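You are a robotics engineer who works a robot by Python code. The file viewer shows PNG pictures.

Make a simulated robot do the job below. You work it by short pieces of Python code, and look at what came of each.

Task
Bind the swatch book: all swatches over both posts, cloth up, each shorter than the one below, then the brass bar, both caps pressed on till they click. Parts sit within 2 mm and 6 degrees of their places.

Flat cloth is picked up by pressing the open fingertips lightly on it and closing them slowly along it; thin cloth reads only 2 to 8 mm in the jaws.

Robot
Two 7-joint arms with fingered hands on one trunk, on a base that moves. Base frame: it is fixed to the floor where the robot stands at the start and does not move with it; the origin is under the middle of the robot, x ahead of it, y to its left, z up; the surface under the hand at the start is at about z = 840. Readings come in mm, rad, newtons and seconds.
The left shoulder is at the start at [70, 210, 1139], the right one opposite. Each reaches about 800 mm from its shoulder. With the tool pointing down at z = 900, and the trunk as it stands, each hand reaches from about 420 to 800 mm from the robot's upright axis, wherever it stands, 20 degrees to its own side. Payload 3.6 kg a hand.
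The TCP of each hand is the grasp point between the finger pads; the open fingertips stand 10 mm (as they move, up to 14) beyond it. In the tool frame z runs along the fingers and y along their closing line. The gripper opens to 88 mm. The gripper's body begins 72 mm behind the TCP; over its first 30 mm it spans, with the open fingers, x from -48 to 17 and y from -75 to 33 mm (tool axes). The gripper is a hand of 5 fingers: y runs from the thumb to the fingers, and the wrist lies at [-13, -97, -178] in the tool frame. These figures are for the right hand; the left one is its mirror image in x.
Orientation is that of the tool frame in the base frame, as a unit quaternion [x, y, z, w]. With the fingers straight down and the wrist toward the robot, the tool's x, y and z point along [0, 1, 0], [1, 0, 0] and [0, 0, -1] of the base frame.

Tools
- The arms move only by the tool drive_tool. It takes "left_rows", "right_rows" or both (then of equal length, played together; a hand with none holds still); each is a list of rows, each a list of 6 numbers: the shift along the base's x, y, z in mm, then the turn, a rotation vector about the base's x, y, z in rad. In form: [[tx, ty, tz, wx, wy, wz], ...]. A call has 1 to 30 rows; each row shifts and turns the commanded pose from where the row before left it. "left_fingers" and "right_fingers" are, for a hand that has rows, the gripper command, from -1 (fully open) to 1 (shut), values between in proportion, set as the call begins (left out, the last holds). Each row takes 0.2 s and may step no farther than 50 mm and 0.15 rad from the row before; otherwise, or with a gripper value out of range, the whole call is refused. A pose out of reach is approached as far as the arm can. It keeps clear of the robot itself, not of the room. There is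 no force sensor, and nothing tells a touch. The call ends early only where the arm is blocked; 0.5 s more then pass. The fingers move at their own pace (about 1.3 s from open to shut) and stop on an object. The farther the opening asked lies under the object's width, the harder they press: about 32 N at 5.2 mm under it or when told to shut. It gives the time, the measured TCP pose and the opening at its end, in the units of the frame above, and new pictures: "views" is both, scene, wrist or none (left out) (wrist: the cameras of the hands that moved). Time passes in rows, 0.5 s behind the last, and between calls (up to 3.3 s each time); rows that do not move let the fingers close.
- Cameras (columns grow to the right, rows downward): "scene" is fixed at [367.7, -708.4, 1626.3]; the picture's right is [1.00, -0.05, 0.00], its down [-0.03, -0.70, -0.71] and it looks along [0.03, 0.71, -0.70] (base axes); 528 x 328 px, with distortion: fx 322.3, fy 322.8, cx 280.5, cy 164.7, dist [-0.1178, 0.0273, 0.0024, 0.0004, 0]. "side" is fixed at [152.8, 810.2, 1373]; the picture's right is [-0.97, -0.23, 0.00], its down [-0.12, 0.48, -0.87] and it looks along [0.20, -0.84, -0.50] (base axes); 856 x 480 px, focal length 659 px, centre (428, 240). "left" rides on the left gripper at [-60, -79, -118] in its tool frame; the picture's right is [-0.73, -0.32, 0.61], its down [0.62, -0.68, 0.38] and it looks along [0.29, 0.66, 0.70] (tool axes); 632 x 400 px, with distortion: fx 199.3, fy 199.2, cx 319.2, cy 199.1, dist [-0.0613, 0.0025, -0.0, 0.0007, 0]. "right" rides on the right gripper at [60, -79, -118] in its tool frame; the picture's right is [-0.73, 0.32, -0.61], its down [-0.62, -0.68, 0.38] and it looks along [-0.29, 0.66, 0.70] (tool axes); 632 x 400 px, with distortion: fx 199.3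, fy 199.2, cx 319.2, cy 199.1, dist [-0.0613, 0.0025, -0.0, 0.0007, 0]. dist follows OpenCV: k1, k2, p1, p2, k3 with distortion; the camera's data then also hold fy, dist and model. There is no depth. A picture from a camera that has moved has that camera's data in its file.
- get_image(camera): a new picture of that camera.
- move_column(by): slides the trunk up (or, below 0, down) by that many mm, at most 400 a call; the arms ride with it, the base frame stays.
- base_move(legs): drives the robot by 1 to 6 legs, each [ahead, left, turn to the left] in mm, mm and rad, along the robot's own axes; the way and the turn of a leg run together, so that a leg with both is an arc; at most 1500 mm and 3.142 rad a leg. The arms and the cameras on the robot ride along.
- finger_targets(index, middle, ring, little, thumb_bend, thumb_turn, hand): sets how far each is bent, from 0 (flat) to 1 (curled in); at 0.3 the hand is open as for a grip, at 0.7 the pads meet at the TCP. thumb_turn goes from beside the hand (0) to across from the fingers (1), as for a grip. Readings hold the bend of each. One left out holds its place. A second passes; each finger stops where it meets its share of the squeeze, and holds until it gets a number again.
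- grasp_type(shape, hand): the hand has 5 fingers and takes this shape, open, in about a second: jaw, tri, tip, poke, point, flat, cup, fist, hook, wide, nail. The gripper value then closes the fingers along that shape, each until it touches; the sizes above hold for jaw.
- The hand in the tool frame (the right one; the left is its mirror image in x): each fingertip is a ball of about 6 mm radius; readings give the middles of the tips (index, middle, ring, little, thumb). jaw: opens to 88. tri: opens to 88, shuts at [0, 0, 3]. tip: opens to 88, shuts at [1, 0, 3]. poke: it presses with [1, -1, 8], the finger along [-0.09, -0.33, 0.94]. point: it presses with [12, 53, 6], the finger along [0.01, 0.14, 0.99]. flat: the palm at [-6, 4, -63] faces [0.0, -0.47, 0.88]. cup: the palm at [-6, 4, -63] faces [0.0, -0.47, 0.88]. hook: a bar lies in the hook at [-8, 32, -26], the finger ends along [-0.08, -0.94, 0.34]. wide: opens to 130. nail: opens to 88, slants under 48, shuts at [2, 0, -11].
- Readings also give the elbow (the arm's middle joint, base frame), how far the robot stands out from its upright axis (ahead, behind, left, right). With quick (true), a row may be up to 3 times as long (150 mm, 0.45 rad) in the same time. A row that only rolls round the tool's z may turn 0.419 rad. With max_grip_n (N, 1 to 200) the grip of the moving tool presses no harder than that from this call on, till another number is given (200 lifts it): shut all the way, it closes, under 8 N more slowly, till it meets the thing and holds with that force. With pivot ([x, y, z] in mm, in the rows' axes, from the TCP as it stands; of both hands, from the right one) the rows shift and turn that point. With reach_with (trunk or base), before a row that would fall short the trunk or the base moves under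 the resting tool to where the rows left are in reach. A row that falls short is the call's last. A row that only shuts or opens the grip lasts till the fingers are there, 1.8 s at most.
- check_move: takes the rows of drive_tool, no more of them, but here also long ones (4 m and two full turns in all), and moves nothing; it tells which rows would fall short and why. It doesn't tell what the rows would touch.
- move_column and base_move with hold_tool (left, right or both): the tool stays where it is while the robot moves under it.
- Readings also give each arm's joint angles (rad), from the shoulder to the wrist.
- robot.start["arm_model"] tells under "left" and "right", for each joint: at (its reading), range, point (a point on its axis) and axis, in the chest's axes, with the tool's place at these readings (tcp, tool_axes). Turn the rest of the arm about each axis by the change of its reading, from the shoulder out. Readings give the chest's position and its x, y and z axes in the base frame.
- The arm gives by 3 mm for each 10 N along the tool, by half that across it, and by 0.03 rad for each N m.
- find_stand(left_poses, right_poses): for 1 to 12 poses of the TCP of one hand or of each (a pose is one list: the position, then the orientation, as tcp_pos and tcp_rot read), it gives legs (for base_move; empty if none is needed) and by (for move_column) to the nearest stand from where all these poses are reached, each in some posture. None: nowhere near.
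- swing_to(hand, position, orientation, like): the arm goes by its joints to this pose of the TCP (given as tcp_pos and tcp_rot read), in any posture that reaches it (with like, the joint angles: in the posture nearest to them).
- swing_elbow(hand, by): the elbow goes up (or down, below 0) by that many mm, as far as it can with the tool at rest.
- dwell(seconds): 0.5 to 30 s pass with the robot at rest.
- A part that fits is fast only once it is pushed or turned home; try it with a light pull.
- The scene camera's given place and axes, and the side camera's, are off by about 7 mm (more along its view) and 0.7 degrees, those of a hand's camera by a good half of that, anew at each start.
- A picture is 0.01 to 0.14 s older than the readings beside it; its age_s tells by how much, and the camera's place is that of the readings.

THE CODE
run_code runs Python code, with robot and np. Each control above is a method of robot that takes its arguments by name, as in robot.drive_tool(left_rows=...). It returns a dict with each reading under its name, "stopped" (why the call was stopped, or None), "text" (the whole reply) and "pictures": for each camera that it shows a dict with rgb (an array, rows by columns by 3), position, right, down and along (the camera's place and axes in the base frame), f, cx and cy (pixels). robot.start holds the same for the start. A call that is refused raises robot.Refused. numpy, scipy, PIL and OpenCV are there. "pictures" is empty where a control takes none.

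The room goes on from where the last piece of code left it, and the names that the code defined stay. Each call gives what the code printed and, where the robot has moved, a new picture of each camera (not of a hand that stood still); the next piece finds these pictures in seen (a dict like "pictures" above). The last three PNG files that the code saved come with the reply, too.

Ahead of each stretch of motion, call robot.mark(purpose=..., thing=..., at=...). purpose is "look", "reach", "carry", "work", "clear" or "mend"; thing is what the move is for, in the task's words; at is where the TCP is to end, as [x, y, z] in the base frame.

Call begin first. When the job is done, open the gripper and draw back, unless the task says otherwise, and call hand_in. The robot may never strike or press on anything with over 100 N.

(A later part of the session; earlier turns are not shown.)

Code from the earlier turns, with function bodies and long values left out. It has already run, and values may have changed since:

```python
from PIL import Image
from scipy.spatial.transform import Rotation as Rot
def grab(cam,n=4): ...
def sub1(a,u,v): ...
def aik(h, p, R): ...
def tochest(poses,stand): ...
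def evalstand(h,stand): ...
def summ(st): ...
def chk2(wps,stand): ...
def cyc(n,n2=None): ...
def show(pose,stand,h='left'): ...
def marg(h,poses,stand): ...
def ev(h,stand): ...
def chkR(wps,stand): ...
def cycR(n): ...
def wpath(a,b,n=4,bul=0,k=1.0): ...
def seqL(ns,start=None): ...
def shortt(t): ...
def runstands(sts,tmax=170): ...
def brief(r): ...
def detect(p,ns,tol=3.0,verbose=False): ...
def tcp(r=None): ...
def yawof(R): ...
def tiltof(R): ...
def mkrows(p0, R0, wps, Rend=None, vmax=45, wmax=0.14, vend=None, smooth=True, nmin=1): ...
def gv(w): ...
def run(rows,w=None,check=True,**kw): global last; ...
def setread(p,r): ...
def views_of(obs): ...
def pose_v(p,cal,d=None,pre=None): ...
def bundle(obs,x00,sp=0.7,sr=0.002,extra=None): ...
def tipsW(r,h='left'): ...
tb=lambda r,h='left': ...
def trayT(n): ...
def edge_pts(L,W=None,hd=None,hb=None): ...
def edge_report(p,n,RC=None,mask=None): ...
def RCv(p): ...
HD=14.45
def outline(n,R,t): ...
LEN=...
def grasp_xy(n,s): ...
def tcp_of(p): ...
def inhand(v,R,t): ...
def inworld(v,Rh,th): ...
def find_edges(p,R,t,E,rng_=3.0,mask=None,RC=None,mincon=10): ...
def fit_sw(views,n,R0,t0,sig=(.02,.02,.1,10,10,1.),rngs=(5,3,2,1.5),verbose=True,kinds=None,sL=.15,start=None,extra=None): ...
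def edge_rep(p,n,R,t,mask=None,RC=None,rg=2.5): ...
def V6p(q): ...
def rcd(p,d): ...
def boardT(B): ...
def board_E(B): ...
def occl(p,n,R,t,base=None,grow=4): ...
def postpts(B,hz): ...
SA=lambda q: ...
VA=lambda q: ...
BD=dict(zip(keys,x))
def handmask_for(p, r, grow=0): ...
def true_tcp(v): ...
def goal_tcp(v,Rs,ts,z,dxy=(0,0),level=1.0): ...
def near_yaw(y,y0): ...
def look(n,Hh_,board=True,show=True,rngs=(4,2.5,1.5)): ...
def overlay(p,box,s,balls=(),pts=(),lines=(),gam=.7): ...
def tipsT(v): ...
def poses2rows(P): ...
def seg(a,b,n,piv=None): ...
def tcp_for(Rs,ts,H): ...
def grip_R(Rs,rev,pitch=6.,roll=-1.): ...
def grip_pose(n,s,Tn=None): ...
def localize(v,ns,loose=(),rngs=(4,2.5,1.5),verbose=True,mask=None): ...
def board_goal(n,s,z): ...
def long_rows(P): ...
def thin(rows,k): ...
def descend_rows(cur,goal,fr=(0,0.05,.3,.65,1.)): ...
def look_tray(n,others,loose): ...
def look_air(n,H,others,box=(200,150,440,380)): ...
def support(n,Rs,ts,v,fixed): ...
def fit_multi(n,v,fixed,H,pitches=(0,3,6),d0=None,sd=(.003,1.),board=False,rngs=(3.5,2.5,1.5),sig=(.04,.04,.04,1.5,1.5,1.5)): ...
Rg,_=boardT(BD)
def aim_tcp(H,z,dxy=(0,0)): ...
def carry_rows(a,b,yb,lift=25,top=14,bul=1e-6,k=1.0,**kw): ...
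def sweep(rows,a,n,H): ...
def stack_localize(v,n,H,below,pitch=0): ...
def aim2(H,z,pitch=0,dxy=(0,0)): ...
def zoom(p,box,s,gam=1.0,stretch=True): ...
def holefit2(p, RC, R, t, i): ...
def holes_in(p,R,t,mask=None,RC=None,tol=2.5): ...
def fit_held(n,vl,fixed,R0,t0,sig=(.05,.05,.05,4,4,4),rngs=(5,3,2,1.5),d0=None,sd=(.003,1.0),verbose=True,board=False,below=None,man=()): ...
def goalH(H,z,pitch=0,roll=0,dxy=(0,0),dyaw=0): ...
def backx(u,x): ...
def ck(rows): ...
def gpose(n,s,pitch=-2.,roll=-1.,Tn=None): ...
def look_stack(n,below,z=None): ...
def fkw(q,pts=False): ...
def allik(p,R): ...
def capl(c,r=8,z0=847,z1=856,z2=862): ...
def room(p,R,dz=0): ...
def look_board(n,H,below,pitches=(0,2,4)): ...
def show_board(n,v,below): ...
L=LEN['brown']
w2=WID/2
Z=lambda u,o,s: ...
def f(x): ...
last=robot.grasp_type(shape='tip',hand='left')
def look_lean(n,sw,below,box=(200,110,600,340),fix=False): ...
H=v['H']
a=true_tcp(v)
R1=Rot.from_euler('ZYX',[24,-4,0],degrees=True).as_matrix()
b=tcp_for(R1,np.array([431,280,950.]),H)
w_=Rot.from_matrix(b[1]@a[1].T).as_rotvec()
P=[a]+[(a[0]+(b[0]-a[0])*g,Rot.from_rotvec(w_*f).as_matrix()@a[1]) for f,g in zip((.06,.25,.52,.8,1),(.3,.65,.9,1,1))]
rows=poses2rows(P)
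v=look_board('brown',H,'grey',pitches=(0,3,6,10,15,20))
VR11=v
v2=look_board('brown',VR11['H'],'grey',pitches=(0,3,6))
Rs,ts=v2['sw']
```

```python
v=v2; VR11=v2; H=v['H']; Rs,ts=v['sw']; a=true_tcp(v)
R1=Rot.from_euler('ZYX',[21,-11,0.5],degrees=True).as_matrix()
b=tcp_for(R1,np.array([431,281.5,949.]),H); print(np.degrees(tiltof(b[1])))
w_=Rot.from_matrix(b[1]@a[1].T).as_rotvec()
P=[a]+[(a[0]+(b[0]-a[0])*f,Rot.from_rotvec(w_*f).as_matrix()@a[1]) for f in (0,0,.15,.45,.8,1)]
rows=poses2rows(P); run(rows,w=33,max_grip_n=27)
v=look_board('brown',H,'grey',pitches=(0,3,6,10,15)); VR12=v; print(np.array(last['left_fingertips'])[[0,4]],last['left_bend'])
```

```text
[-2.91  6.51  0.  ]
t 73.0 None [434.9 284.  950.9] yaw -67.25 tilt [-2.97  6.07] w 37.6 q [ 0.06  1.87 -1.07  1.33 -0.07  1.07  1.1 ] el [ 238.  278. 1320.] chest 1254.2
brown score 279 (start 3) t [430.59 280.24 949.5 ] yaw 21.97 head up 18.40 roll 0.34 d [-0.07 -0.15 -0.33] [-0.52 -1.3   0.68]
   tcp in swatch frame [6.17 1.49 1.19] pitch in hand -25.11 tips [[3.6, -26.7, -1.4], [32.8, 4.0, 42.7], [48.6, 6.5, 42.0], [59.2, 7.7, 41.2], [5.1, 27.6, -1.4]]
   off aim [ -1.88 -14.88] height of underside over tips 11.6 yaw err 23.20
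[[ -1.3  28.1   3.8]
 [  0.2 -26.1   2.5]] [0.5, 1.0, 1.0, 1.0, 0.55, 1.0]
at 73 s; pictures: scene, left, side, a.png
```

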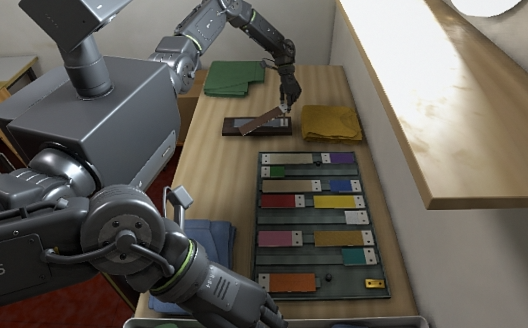

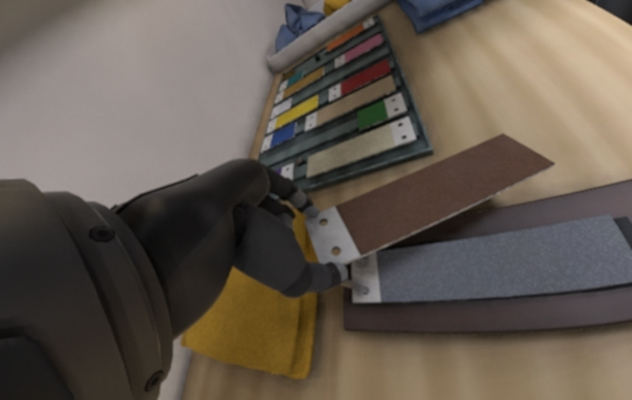

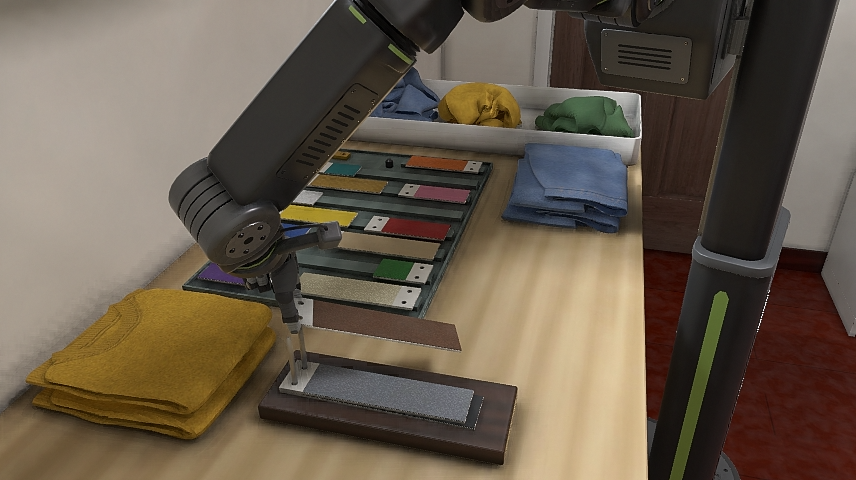

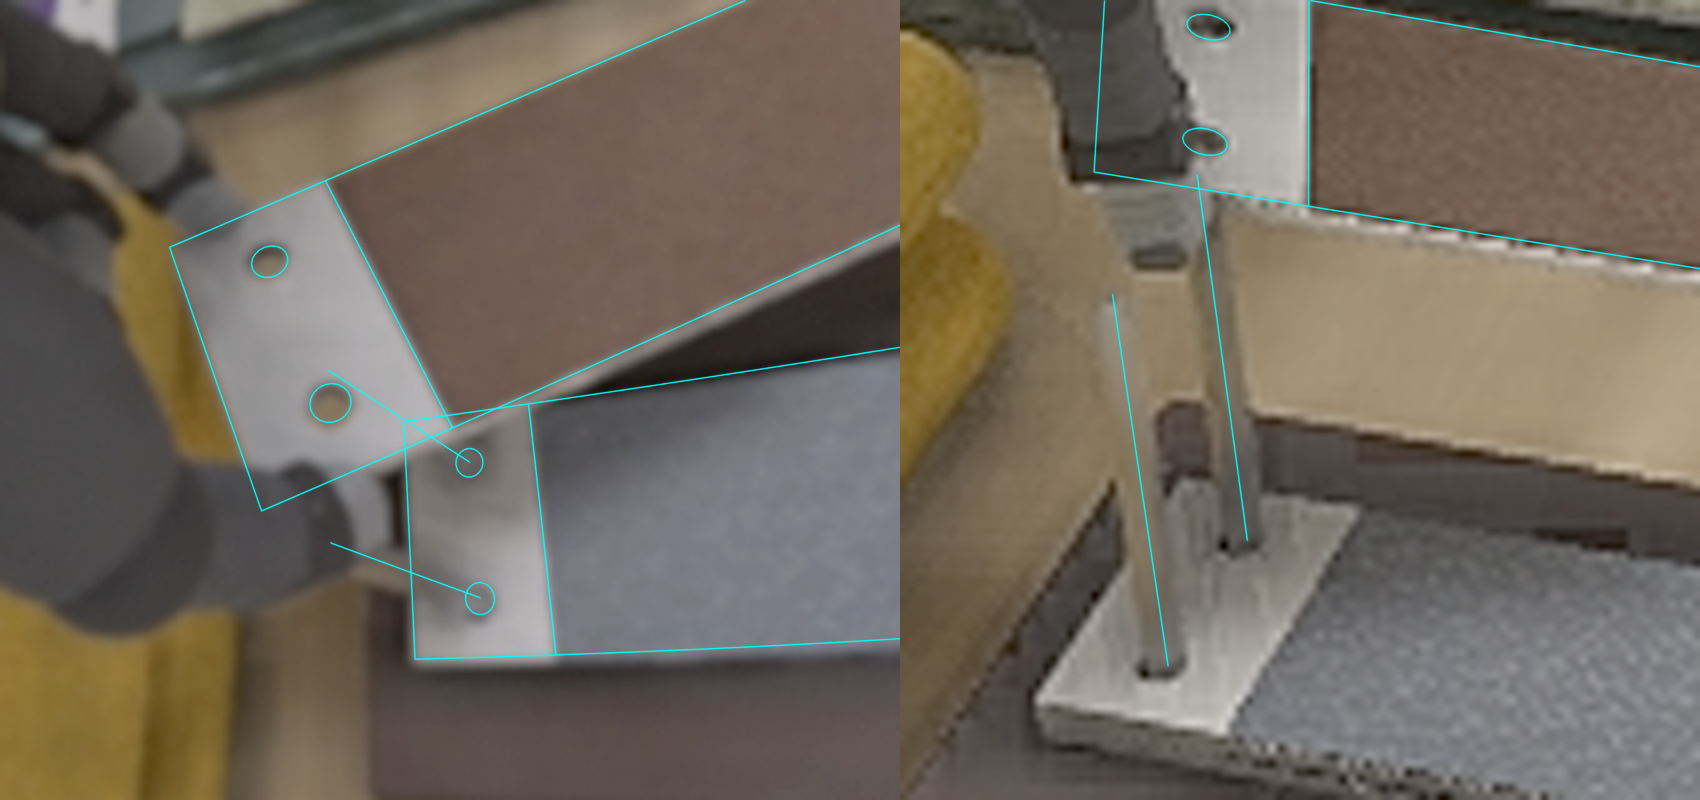

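```python
H=v['H']; a=true_tcp(v)
b1=goalH(H,948.5,21.5,0.5); print(np.degrees(tiltof(b1[1])))
R2=Rot.from_rotvec(-Rg[:,1]*np.radians(10)).as_matrix()@b1[1]
# pinch axis stays put while the hand leans back
pv=np.array([0,0,3.]); c1=b1[0]+b1[1]@pv
b2=(c1+[0,0,-5.5]-R2@pv,R2); print(b2[0],np.degrees(tiltof(R2)))
w_=Rot.from_matrix(b1[1]@a[1].T).as_rotvec()
P=[a]+[(a[0]+(b1[0]-a[0])*f,Rot.from_rotvec(w_*f).as_matrix()@a[1]) for f in (.12,.38,.66,.88,1)]+seg(b1,b2,3)
rows=poses2rows(P); print(np.round(rows,3)); print(sweep(rows,a,'brown',H).round())
print(ck(rows+[[0,0,-4,0,.05,0]]*4+[[0,0,-12,0,0,0]]*3))
```

```text
[-0.21  3.62  0.  ]
[437.16 296.68 946.37] [-0.43 -6.38  0.  ]
[[ 0.31  1.56 -0.09  0.   -0.01 -0.05]
 [ 0.67  3.38 -0.18  0.   -0.01 -0.1 ]
 [ 0.72  3.64 -0.2   0.   -0.01 -0.11]
 [ 0.56  2.86 -0.15  0.   -0.01 -0.09]
 [ 0.31  1.56 -0.09  0.   -0.01 -0.05]
 [-0.17  0.   -1.84 -0.   -0.06  0.  ]
 [-0.17  0.   -1.84 -0.   -0.06 -0.  ]
 [-0.17  0.   -1.84 -0.   -0.06 -0.  ]]
[[435. 285. 953. -71. 453. 887. 267. 225.]
 [436. 289. 952. -77. 451. 885. 263. 247.]
 [437. 292. 952. -83. 449. 882. 261. 270.]
 [437. 295. 952. -88. 447. 879. 262. 289.]
 [438. 297. 952. -91. 447. 878. 262. 299.]
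 [438. 297. 950. -91. 447. 866. 267. 299.]
 [437. 297. 948. -91. 447. 855. 272. 299.]
 [437. 297. 946. -91. 447. 843. 277. 299.]]
OK
at 73 s; pictures: scene, side
```

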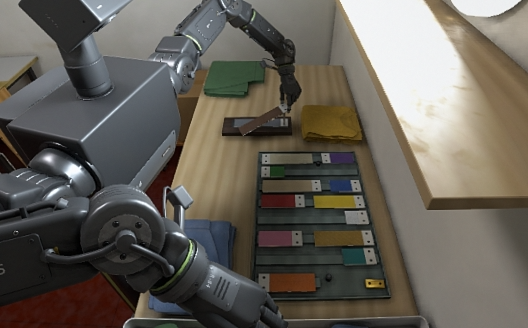

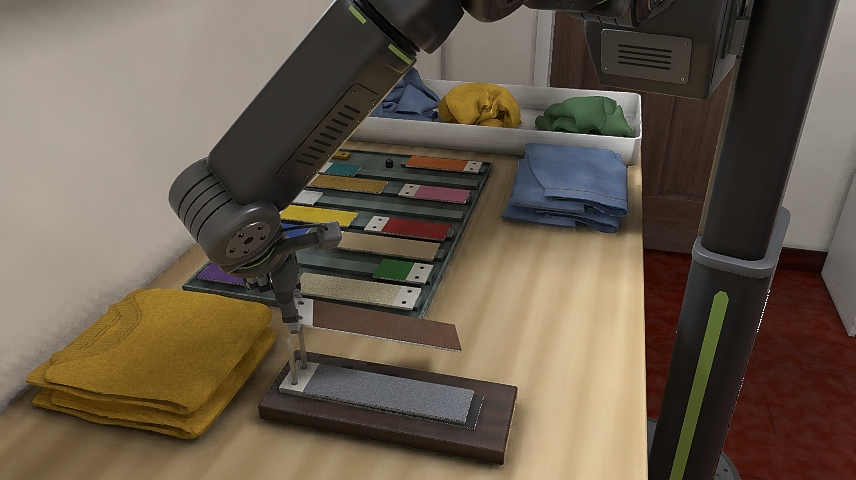

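```python
rows=np.array(rows); rows[0,2]+=4; rows[1,2]+=3; rows[4,2]-=1; rows[5:,2]-=2
for i in (0,1,2): rows[i,4]+=0.006
rows[4,4]-=0.018
rows=rows.tolist(); print(sweep(rows,a,'brown',H).round())
robot.mark(purpose='mend',thing='brown swatch',at=[float(x) for x in b2[0]])
run(rows)
v=look_board('brown',H,'grey',pitches=(-12,-9,-6,-3)); VR13=v; print(np.array(last['left_fingertips'])[[0,4]],last['left_bend'])
```

```text
[[435. 285. 957. -71. 453. 892. 267. 225.]
 [436. 289. 959. -77. 451. 893. 263. 247.]
 [437. 292. 959. -83. 449. 892. 260. 270.]
 [437. 295. 959. -88. 447. 889. 260. 289.]
 [438. 297. 958. -91. 447. 884. 262. 299.]
 [438. 297. 954. -91. 447. 870. 267. 299.]
 [437. 297. 950. -91. 447. 856. 272. 299.]
 [437. 297. 946. -91. 447. 843. 277. 299.]]
t 75.2 None [438.3 298.7 944. ] yaw -90.34 tilt [-0.13 -5.96] w 35.6 q [ 0.1   1.83 -1.08  1.28 -0.16  1.15  0.69] el [ 238.  281. 1311.] chest 1254.2
brown score 258 (start -12) t [431.65 295.37 942.21] yaw 6.40 head up 21.75 roll -0.57 d [0.04 0.16 0.01] [ 0.04 -1.68  0.58]
   tcp in swatch frame [ 6.57  0.71 -0.27] pitch in hand -15.74 tips [[3.5, -26.7, -2.9], [26.4, 2.0, 44.9], [42.3, 2.7, 46.8], [52.9, 2.6, 47.7], [4.9, 26.4, -2.3]]
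   off aim [-0.7   0.11] height of underside over tips 4.3 yaw err 7.64
[[  1.   27.5   3.4]
 [ -4.  -25.4   2.3]] [0.49, 1.0, 1.0, 1.0, 0.55, 0.98]
at 75 s; pictures: scene, left, side, a.png
```

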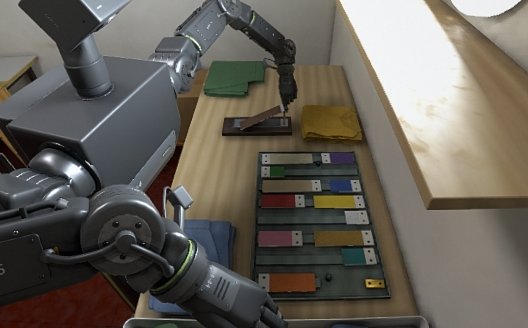

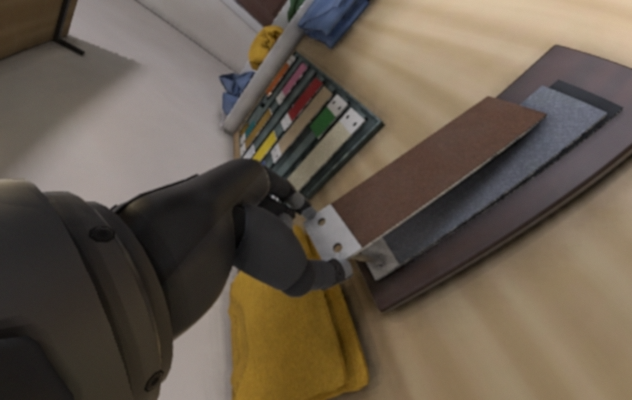

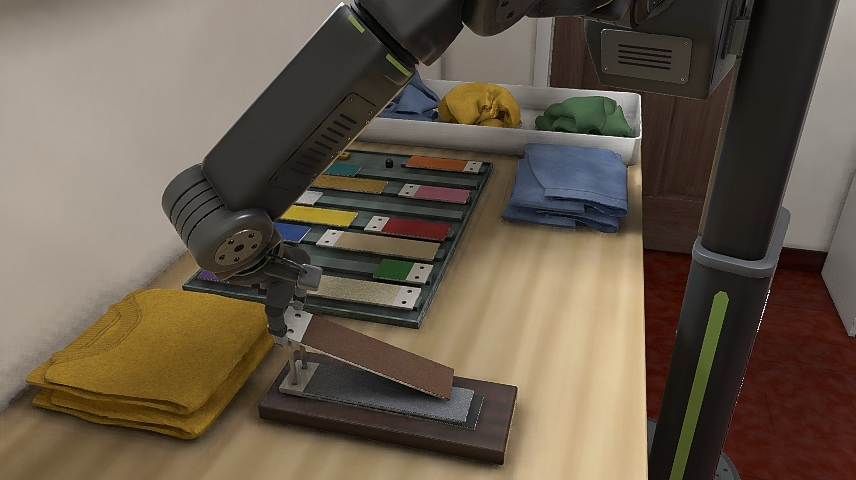

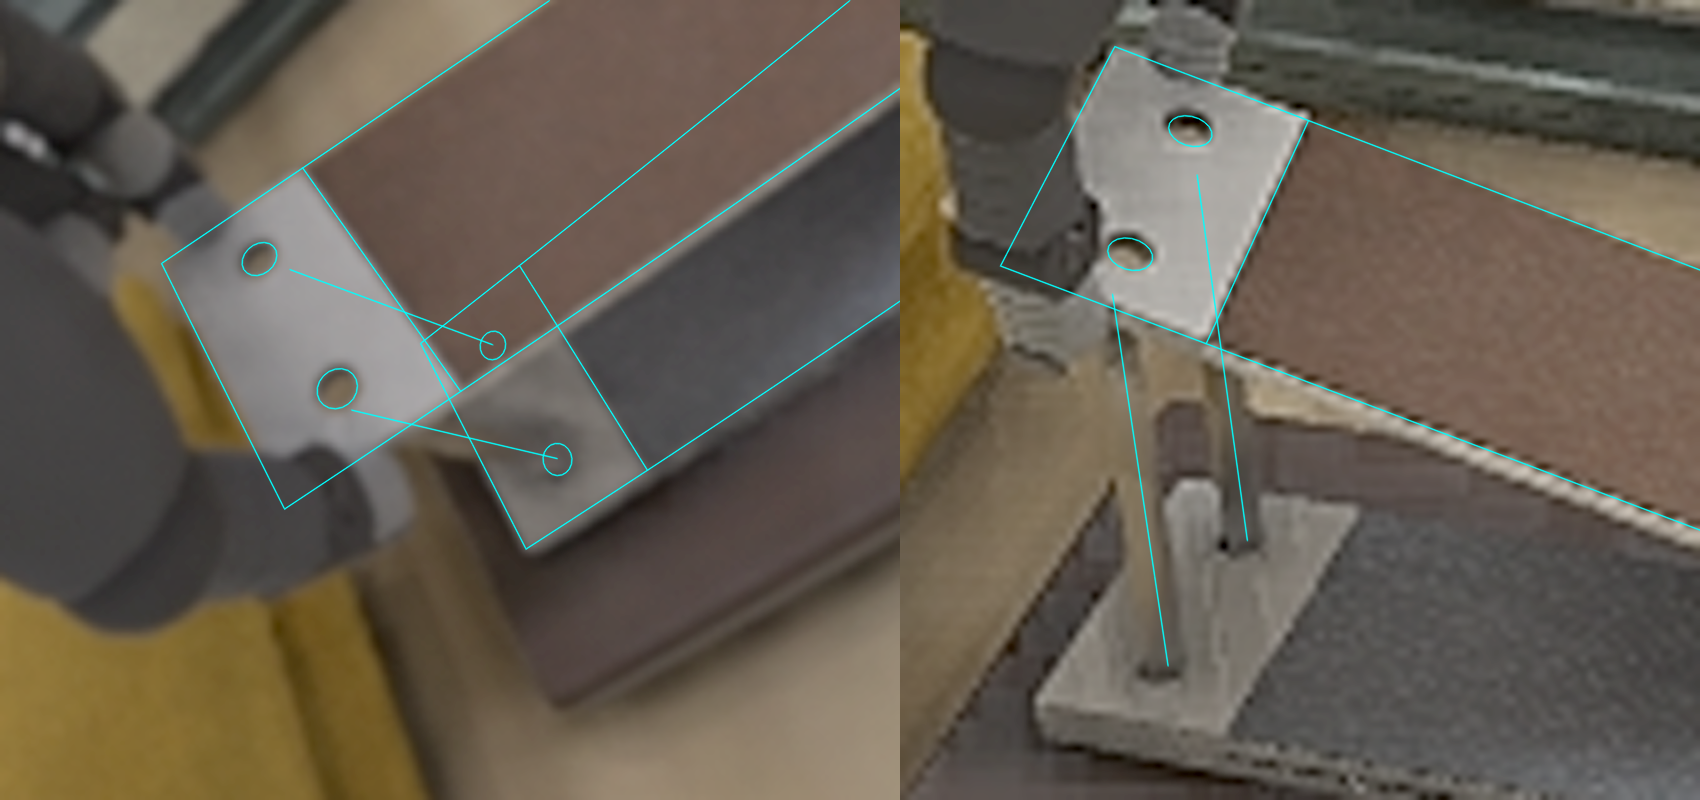

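```python
a=true_tcp(v); Rs,ts=v['sw']
def rot_about(a,c,w,d=(0,0,0)):
    dR=Rot.from_rotvec(w).as_matrix(); return (c+dR@(a[0]-c)+d,dR@a[1])
c=ts+Rs@[2,0,-1.5]
p1=rot_about(a,c,Rs[:,1]*np.radians(2),(0,0,.3)); p2=rot_about(a,c,Rs[:,1]*np.radians(4.5),(0,0,.5))
p3=rot_about(p2,c,[0,0,np.radians(-2)],(.3,0,0)); p4=rot_about(p2,c,[0,0,np.radians(-3.5)],(.5,0,0))
rows=poses2rows([a,p1,p2,p3,p4]); print(np.round(rows,3))
run(rows,max_grip_n=23)
v=look_board('brown',v['H'],'grey',pitches=(0,2,4)); VR14=v; print(np.array(last['left_fingertips'])[[0,4]],last['left_bend'])
```

```text
[[ 0.1   0.01  0.17 -0.    0.04 -0.  ]
 [ 0.11  0.01  0.03 -0.01  0.04 -0.  ]
 [ 0.34 -0.14  0.   -0.   -0.   -0.04]
 [ 0.23 -0.1   0.   -0.   -0.   -0.03]]
t 76.6 None [439.1 297.4 944.4] yaw -93.78 tilt [-0.74 -1.58] w 38.2 q [ 0.06  1.78 -0.95  1.2  -0.3   1.26  0.77] el [ 243.  278. 1293.] chest 1253.1
brown score 58 (start 2) t [433.63 292.05 939.98] yaw -1.30 head up 17.08 roll 13.45 d [-0.06  0.07  0.02] [0.89 1.04 0.54]
   tcp in swatch frame [5.7  8.16 1.28] pitch in hand -14.24 tips [[-0.6, -19.0, 5.9], [25.0, 21.4, 44.7], [40.8, 23.7, 46.2], [51.4, 24.6, 47.0], [8.1, 31.5, -7.9]]
   off aim [ 1.17 -2.89] height of underside over tips 2.0 yaw err -0.07
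[[ -4.3  27.6   4.1]
 [  2.  -25.    2.1]] [0.49, 1.0, 1.0, 1.0, 0.6, 1.0]
at 77 s; pictures: scene, left, side, a.png
```

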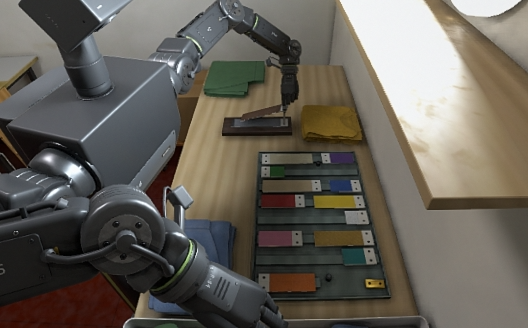

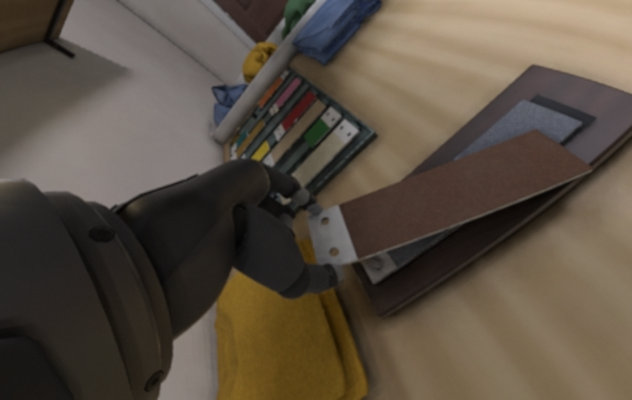

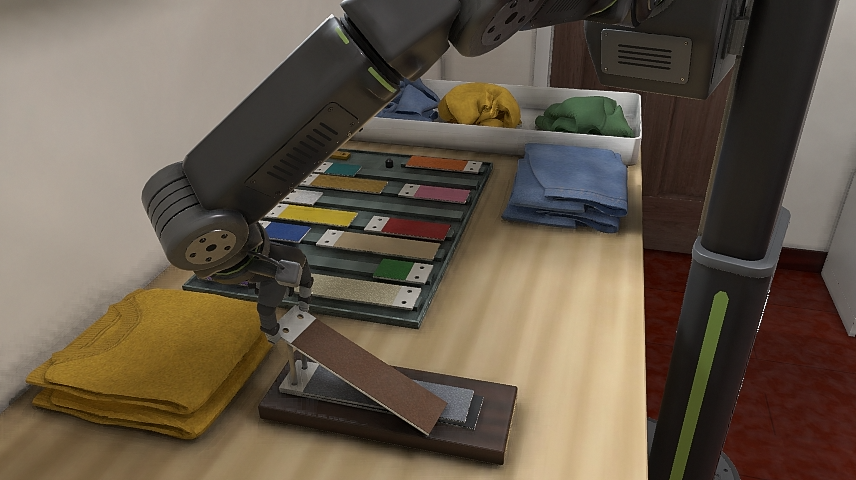

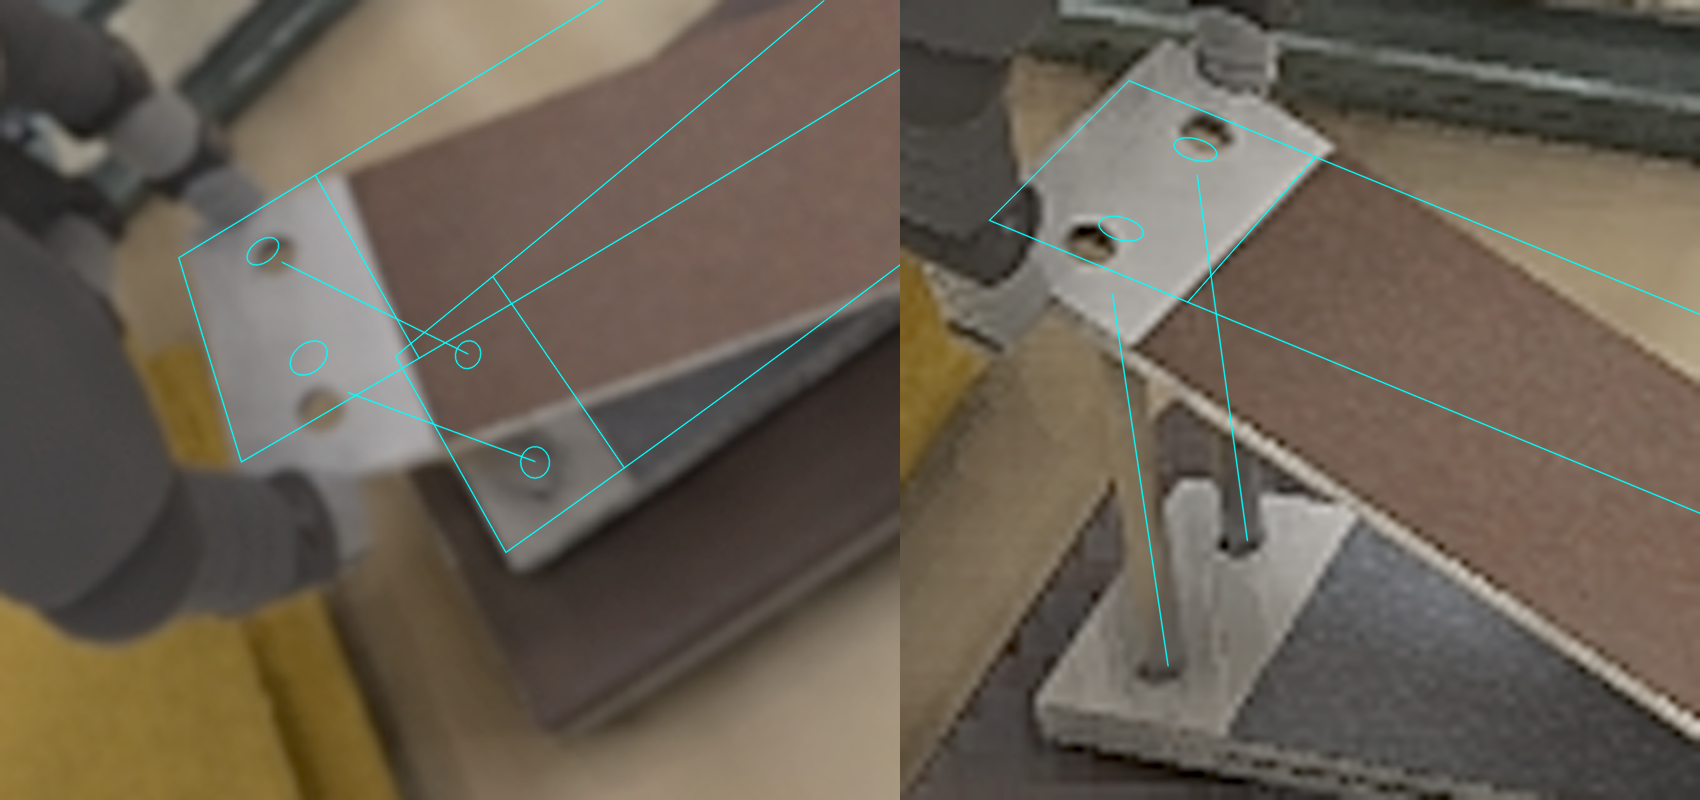

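```python
def refit(n,v,starts,below,sig=(.05,.05,.05,2,2,2)):
    best=None; d0=np.r_[0,0,0,(np.array(v['r']['left_tcp_pos'])-tcp_of(v)[0])*.5]
    for R1,t1 in starts:
        a_=fit_held(n,v,[v['vs'],v['vc']],R1,t1,sig=sig,rngs=(6,4,3,2,1.5),d0=d0.copy(),sd=(.003,2),board=True,verbose=False,below=below); s_=support(n,*a_,v,[v['vs'],v['vc']])
        if best is None or s_>best[0]: best=(s_,a_,v['d'].copy())
    Rs,ts=best[1]; v['d']=best[2]; v['sw']=(Rs,ts); p,R=true_tcp(v); v['H']=(R.T@Rs,R.T@(ts-p)); L=LEN[n]
    print('score',round(best[0]),'t',ts,'yaw %.2f head up %.2f roll %.2f'%(np.degrees(np.arctan2(Rs[1,0],Rs[0,0])),np.degrees(np.arcsin(Rs[2,0])),np.degrees(np.arcsin(Rs[2,1]))),'d',v['d'][3:])
    print('corners',(np.array([[HD,w2,-3],[HD,-w2,-3],[HD-L,w2,-3],[HD-L,-w2,-3]])@Rs.T+ts).round(1).tolist())
    print('post tips in card',((postpts(BD,BD['h']+1.2)-ts)@Rs).round(1).tolist(),'tips',((tipsT(v)-ts)@Rs).round(1).tolist(),'tcp',((p-ts)@Rs).round(1))
    show_board(n,v,below)
E3=lambda y,p,r=0:Rot.from_euler('ZYX',[y,-p,r],degrees=True).as_matrix()
refit('brown',v,[(E3(y,p),np.array([433,296,942.])) for y in (-11,-14,-17) for p in (18,21)],'grey')
```

```text
score 315 t [432.77 295.65 942.63] yaw -11.14 head up 22.13 roll 1.60 d [ 0.92 -2.42  1.11]
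corners [[451.4, 316.7, 946.0], [442.6, 269.2, 944.6], [271.0, 352.2, 871.2], [262.2, 304.7, 869.9]]
post tips in card [[-4.5, 12.9, -6.9], [-0.2, -13.6, -7.8]] tips [[3.9, -26.5, -2.1], [28.8, 6.0, 44.0], [44.2, 10.3, 44.6], [54.6, 12.6, 44.7], [4.1, 26.5, -2.1]] tcp [6.  1.5 0.4]
at 77 s; pictures: a.png
```

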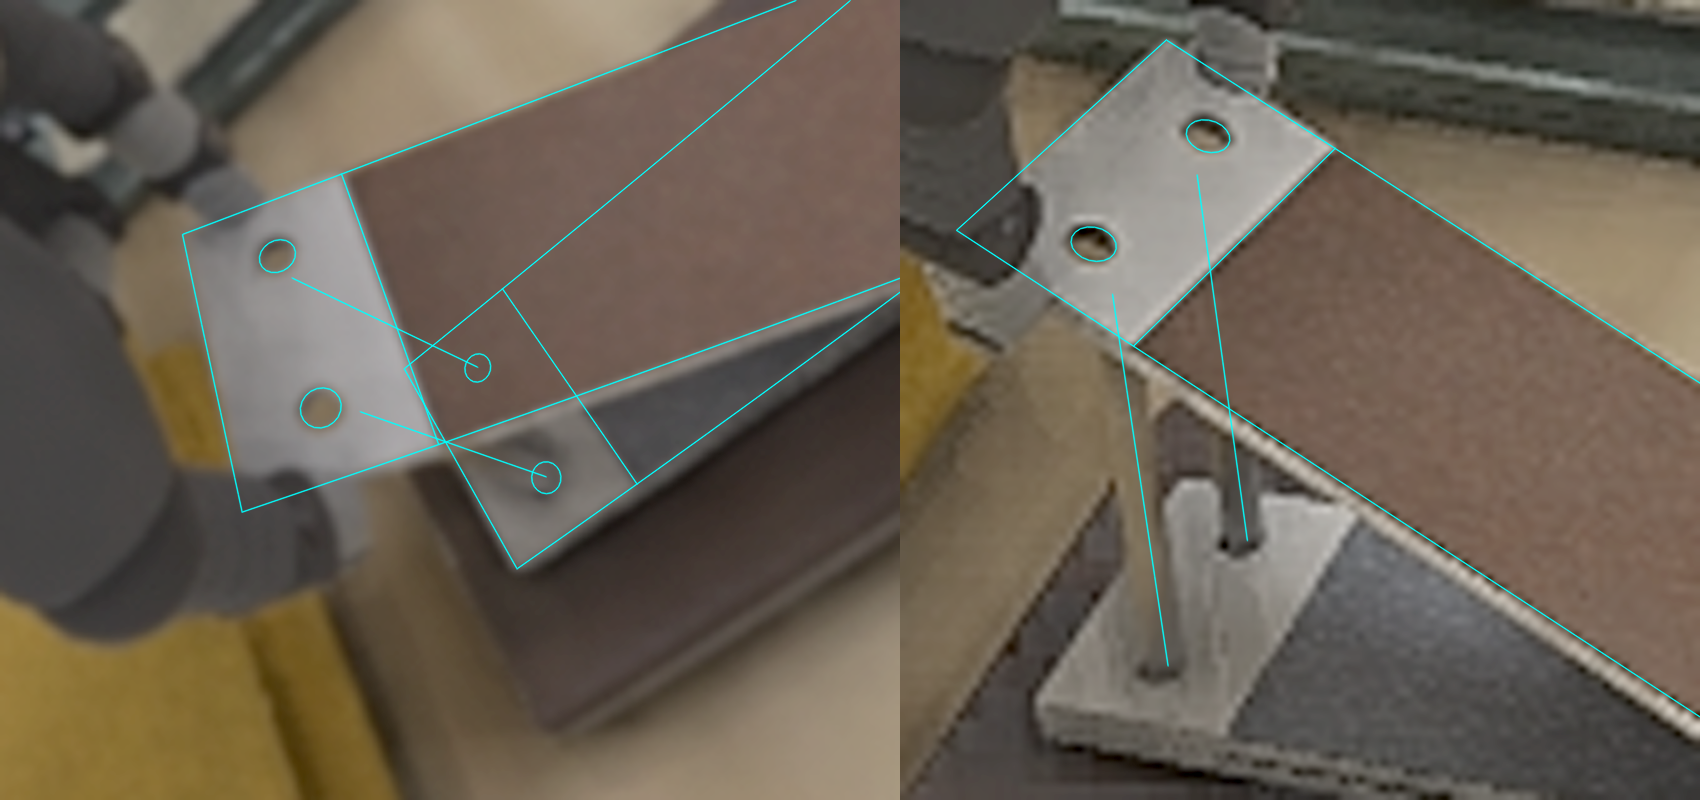

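```python
a=true_tcp(v); Rs,ts=v['sw']; c=ts-Rs[:,2]*1.5
p1=rot_about(a,c,[0,0,np.radians(1.3)]); p2=rot_about(a,c,[0,0,np.radians(2.6)])
rows=poses2rows([a,a,p1,p2]); run(rows,w=42,max_grip_n=18)
def snap():
    v=setread(grab('left',3),last); v['vs']=grab('side',3); v['vc']=grab('scene',4); return v
v=snap(); VR15=v; print(np.array(last['left_fingertips'])[[0,4]],last['left_bend'])
refit('brown',v,[(E3(y,22),np.array([432,295.5,942.])) for y in (-8,-4,0,4)],'grey')
```

```text
t 77.8 None [438.  300.3 943.2] yaw -91.26 tilt [-0.93 -1.48] w 41.2 q [ 0.06  1.78 -0.98  1.2  -0.26  1.24  0.78] el [ 240.  278. 1295.] chest 1253.1
[[ -2.8  30.9   4.2]
 [ -0.1 -24.8   2. ]] [0.48, 0.97, 0.99, 1.0, 0.56, 1.0]
score 304 t [432.73 295.3  941.49] yaw -4.57 head up 21.73 roll 1.23 d [ 1.05 -2.47  1.38]
corners [[449.0, 318.3, 944.6], [445.5, 270.1, 943.5], [265.1, 333.0, 871.1], [261.7, 284.8, 870.0]]
post tips in card [[-2.6, 13.4, -6.3], [-1.2, -13.4, -6.3]] tips [[3.3, -28.6, -1.7], [27.4, 6.7, 40.9], [42.4, 11.1, 40.9], [53.4, 11.8, 42.5], [3.5, 27.2, -1.5]] tcp [5.7 2.5 0.8]
at 78 s; pictures: scene, side, a.png
```

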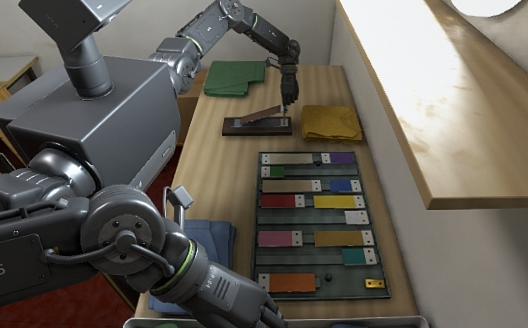

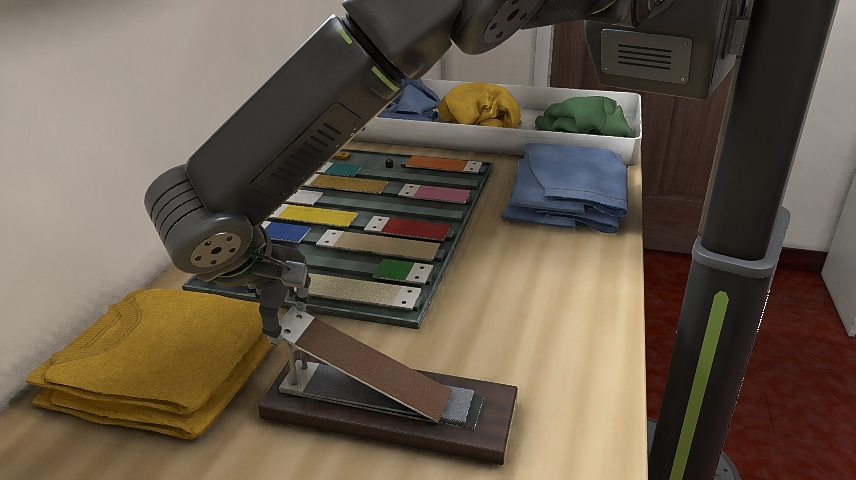

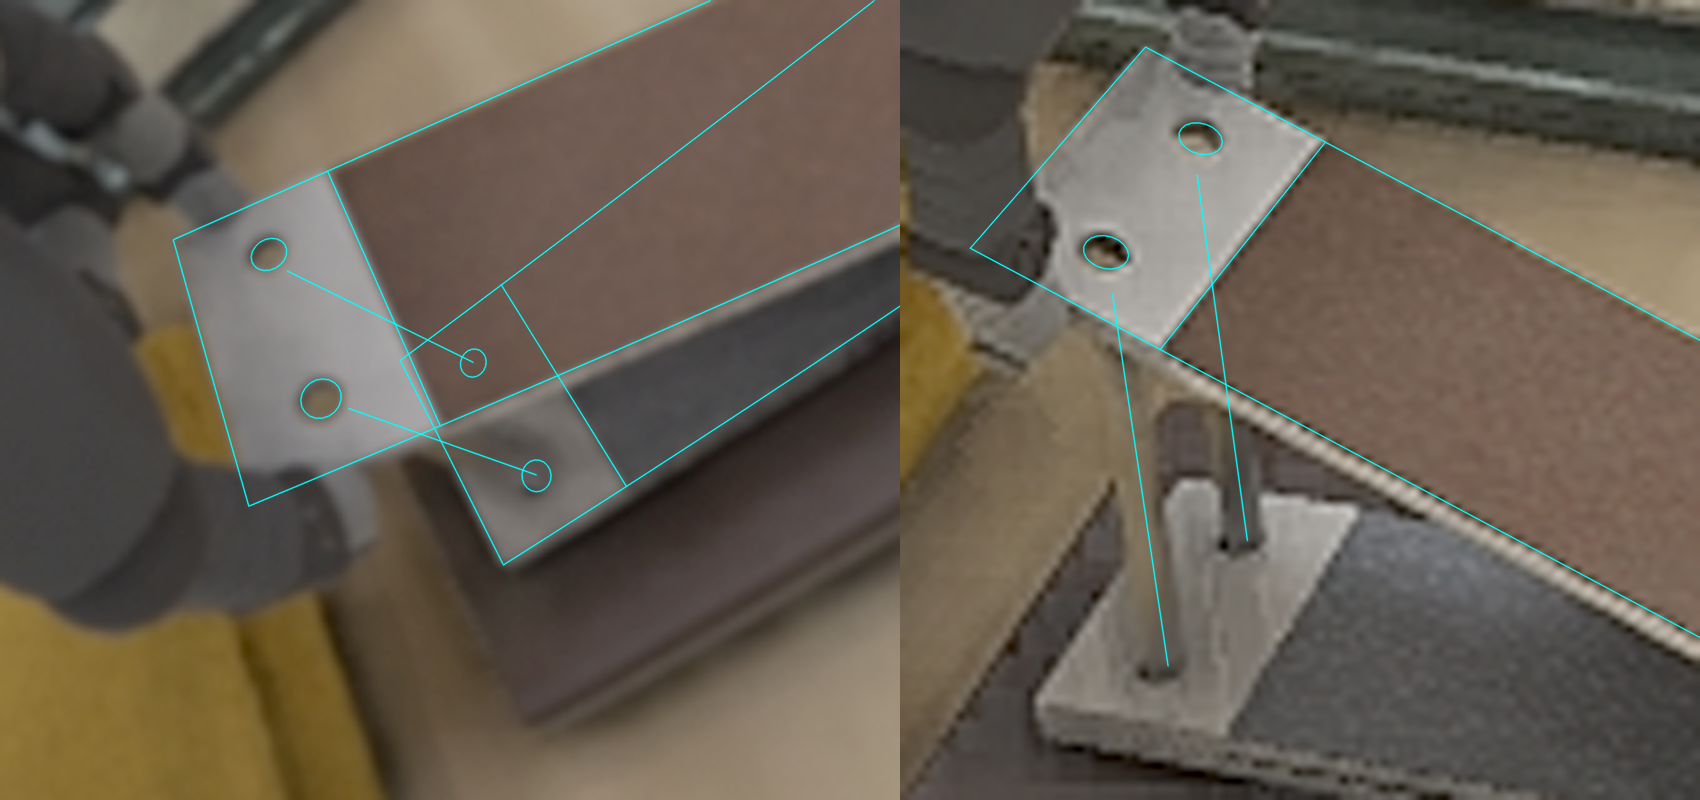

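```python
a=true_tcp(v); Rs,ts=v['sw']; c=ts-Rs[:,2]*1.5
p1=rot_about(a,c,[0,0,np.radians(1.7)],(-.2,0,0)); p2=rot_about(a,c,[0,0,np.radians(3.1)],(-.4,0,-.8)); c2=c+[-.4,0,-.8]
P=[a,p1,p2]+[rot_about(p2,c2,Rg[:,1]*np.radians(r),(0,0,-d)) for r,d in ((.4,1.8),(1.,3.8),(1.5,5.5))]
rows=poses2rows(P); run(rows)
v=snap(); VR16=v; print(np.array(last['left_fingertips'])[[0,4]],last['left_bend'])
refit('brown',v,[(E3(y,20),np.array([432.4,295.3,936.])) for y in (-4,-1,2)],'grey')
Image.fromarray(np.hstack([zoom(v,(295,195,375,275),10,.7),zoom(v['vs'],(262,295,342,375),10,.7)])).save('b.png')
```

```text
t 79.4 None [436.9 298.5 939.4] yaw -87.82 tilt [-0.68 -0.47] w 42.8 q [ 0.06  1.78 -0.99  1.21 -0.24  1.22  0.82] el [ 241.  278. 1296.] chest 1253.1
[[ -2.8  30.9   4.2]
 [  3.4 -26.3   2.2]] [0.48, 1.0, 1.0, 1.0, 0.53, 1.0]
score 310 t [433.02 294.82 936.93] yaw -3.75 head up 20.17 roll 1.59 d [-0.14 -2.17  1.54]
corners [[448.9, 318.1, 939.8], [446.3, 269.8, 938.4], [263.0, 330.3, 871.3], [260.3, 282.0, 870.0]]
post tips in card [[-1.0, 14.0, -2.2], [0.1, -12.9, -1.8]] tips [[3.6, -29.1, -1.7], [26.5, 6.2, 44.5], [42.0, 10.1, 45.2], [53.1, 11.9, 46.5], [4.5, 28.4, -2.3]] tcp [4.6 2.  1.1]
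at 79 s; pictures: scene, left, side, a.png, b.png
```

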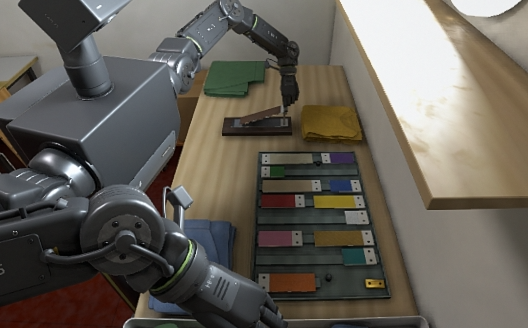

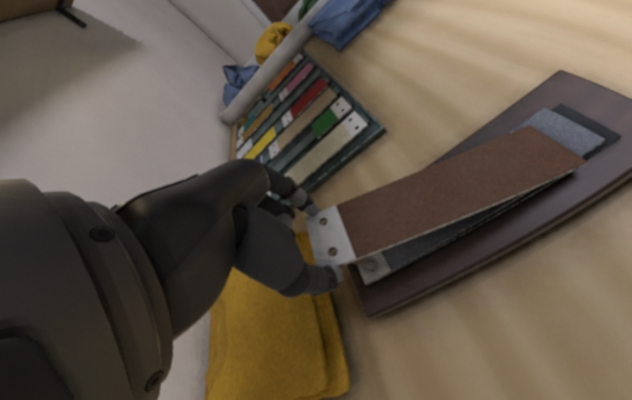

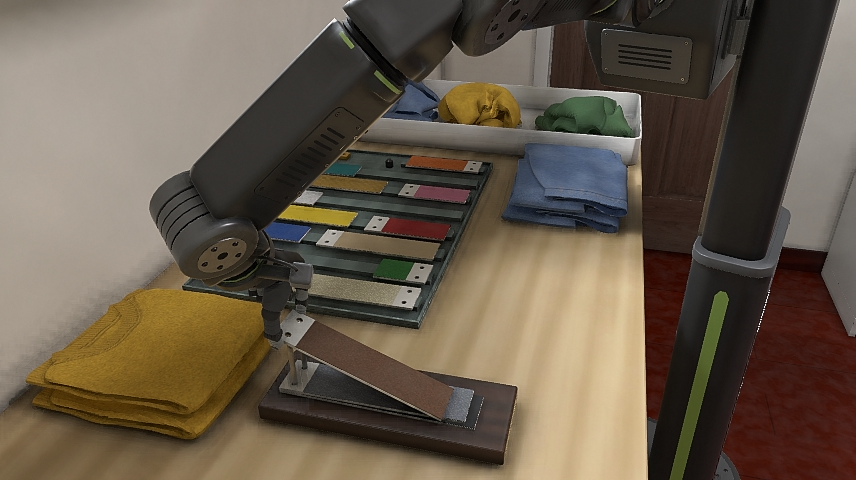

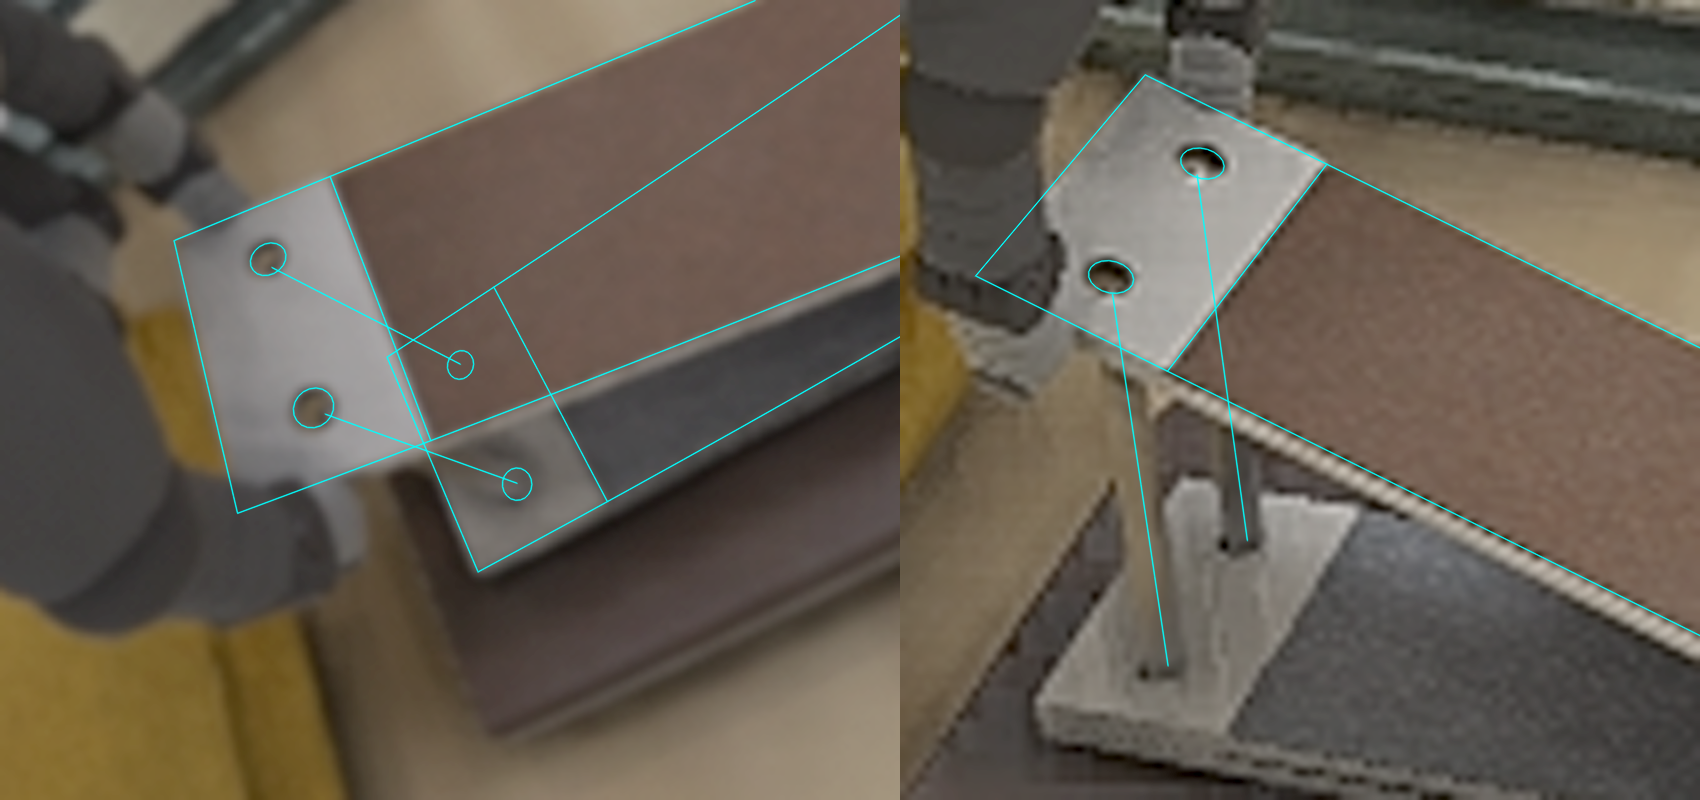

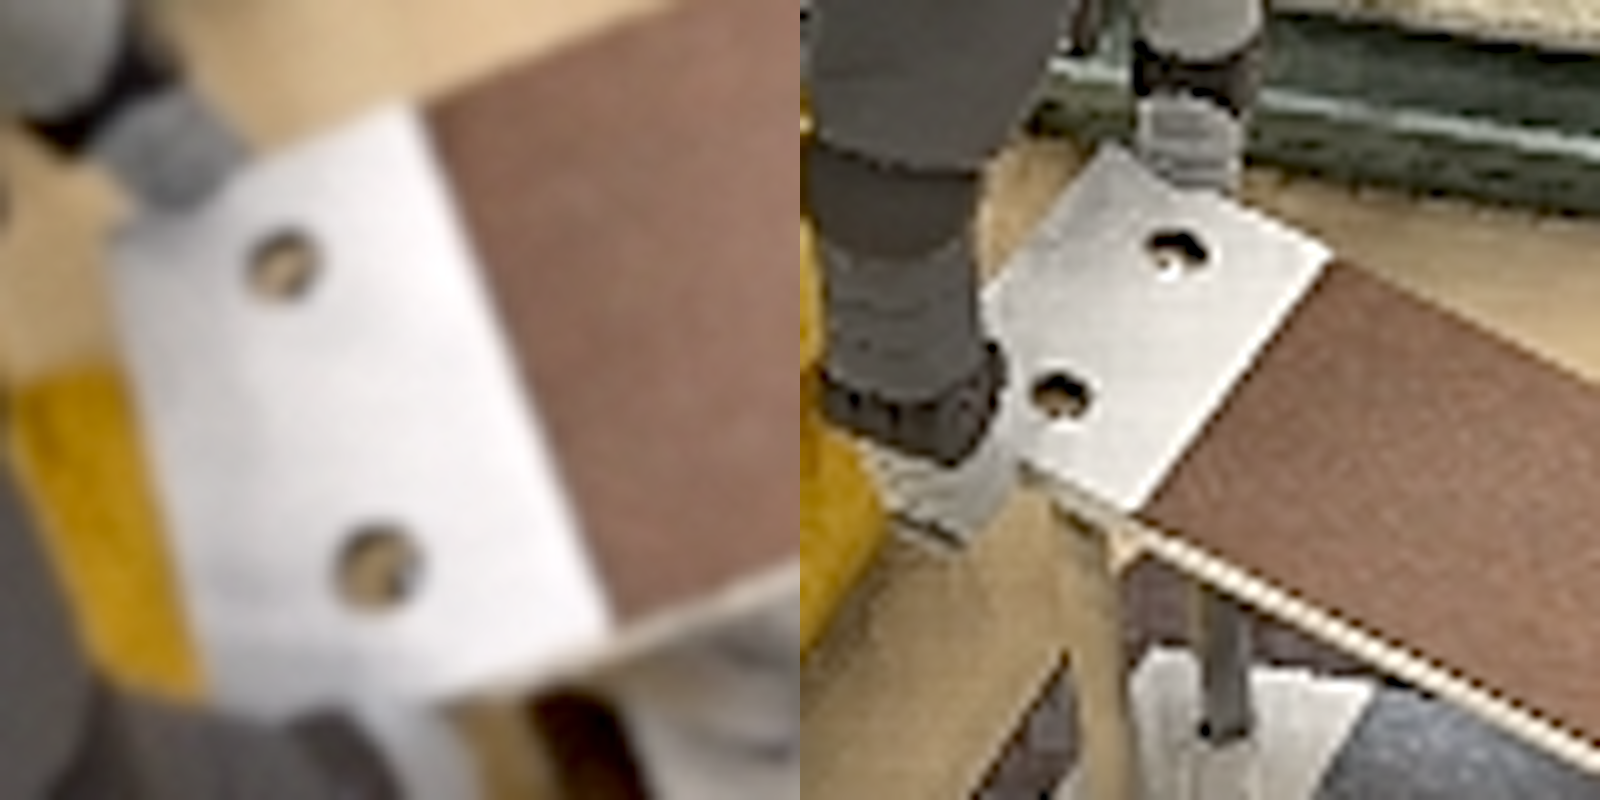

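```python
a=true_tcp(v); Rs,ts=v['sw']; c=ts+Rs@[4,0,-1.5]
P=[a]
for r,d,y in ((.8,2,-.6),(3,4,-1.8),(5.5,6.3,-2.8),(7.3,9.5,-3.3)):
    q_=rot_about(a,c,Rg[:,1]*np.radians(r)); q_=rot_about(q_,c,[0,0,np.radians(y)],(-.3*min(1,d/4),.3*min(1,d/4),-d)); P.append(q_)
rows=poses2rows(P); print(np.round(rows,3)); print(ck(rows+[[0,0,-12,0,0,0]]*3))
robot.mark(purpose='carry',thing='brown swatch',at=[437,297,890])
run(rows)
v=snap(); VR17=v; print(np.array(last['left_fingertips'])[[0,4]],last['left_bend'])
refit('brown',v,[(E3(-1.5,p),np.array([432.6,295.3,z])) for p in (13,16,19) for z in (929,933)],'grey')
Image.fromarray(np.hstack([zoom(v,(295,195,375,275),10,.7),zoom(v['vs'],(262,295,342,375),10,.7)])).save('b.png')
```

```text
[[-0.09  0.15 -2.    0.    0.01 -0.01]
 [-0.    0.15 -1.99  0.    0.04 -0.02]
 [ 0.15 -0.01 -2.3   0.    0.04 -0.02]
 [ 0.1  -0.01 -3.2   0.    0.03 -0.01]]
OK
t 80.8 None [438.6 298.2 930. ] yaw -91.38 tilt [-0.26  7.11] w 26.8 q [ 0.04  1.64 -0.78  1.06 -0.53  1.41  1.  ] el [ 252.  278. 1254.] chest 1254.8
[[  0.2  20.    2.6]
 [  1.5 -10.8   1. ]] [0.57, 1.0, 1.0, 1.0, 0.62, 1.0]
score 119 t [436.6  304.11 921.62] yaw 10.35 head up 16.74 roll 19.22 d [ 0.6  -1.33  0.76]
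corners [[444.4, 329.7, 931.0], [457.3, 285.8, 915.1], [257.4, 295.5, 873.9], [270.3, 251.7, 858.0]]
post tips in card [[1.8, 9.5, 10.8], [-3.4, -14.7, 21.3]] tips [[-0.9, -23.4, 15.8], [29.2, 9.2, 49.3], [45.1, 8.2, 50.0], [56.4, 7.2, 50.1], [6.9, 4.3, 4.5]] tcp [ 3.8 -4.6 10.1]
at 81 s; pictures: scene, left, side, a.png, b.png
```

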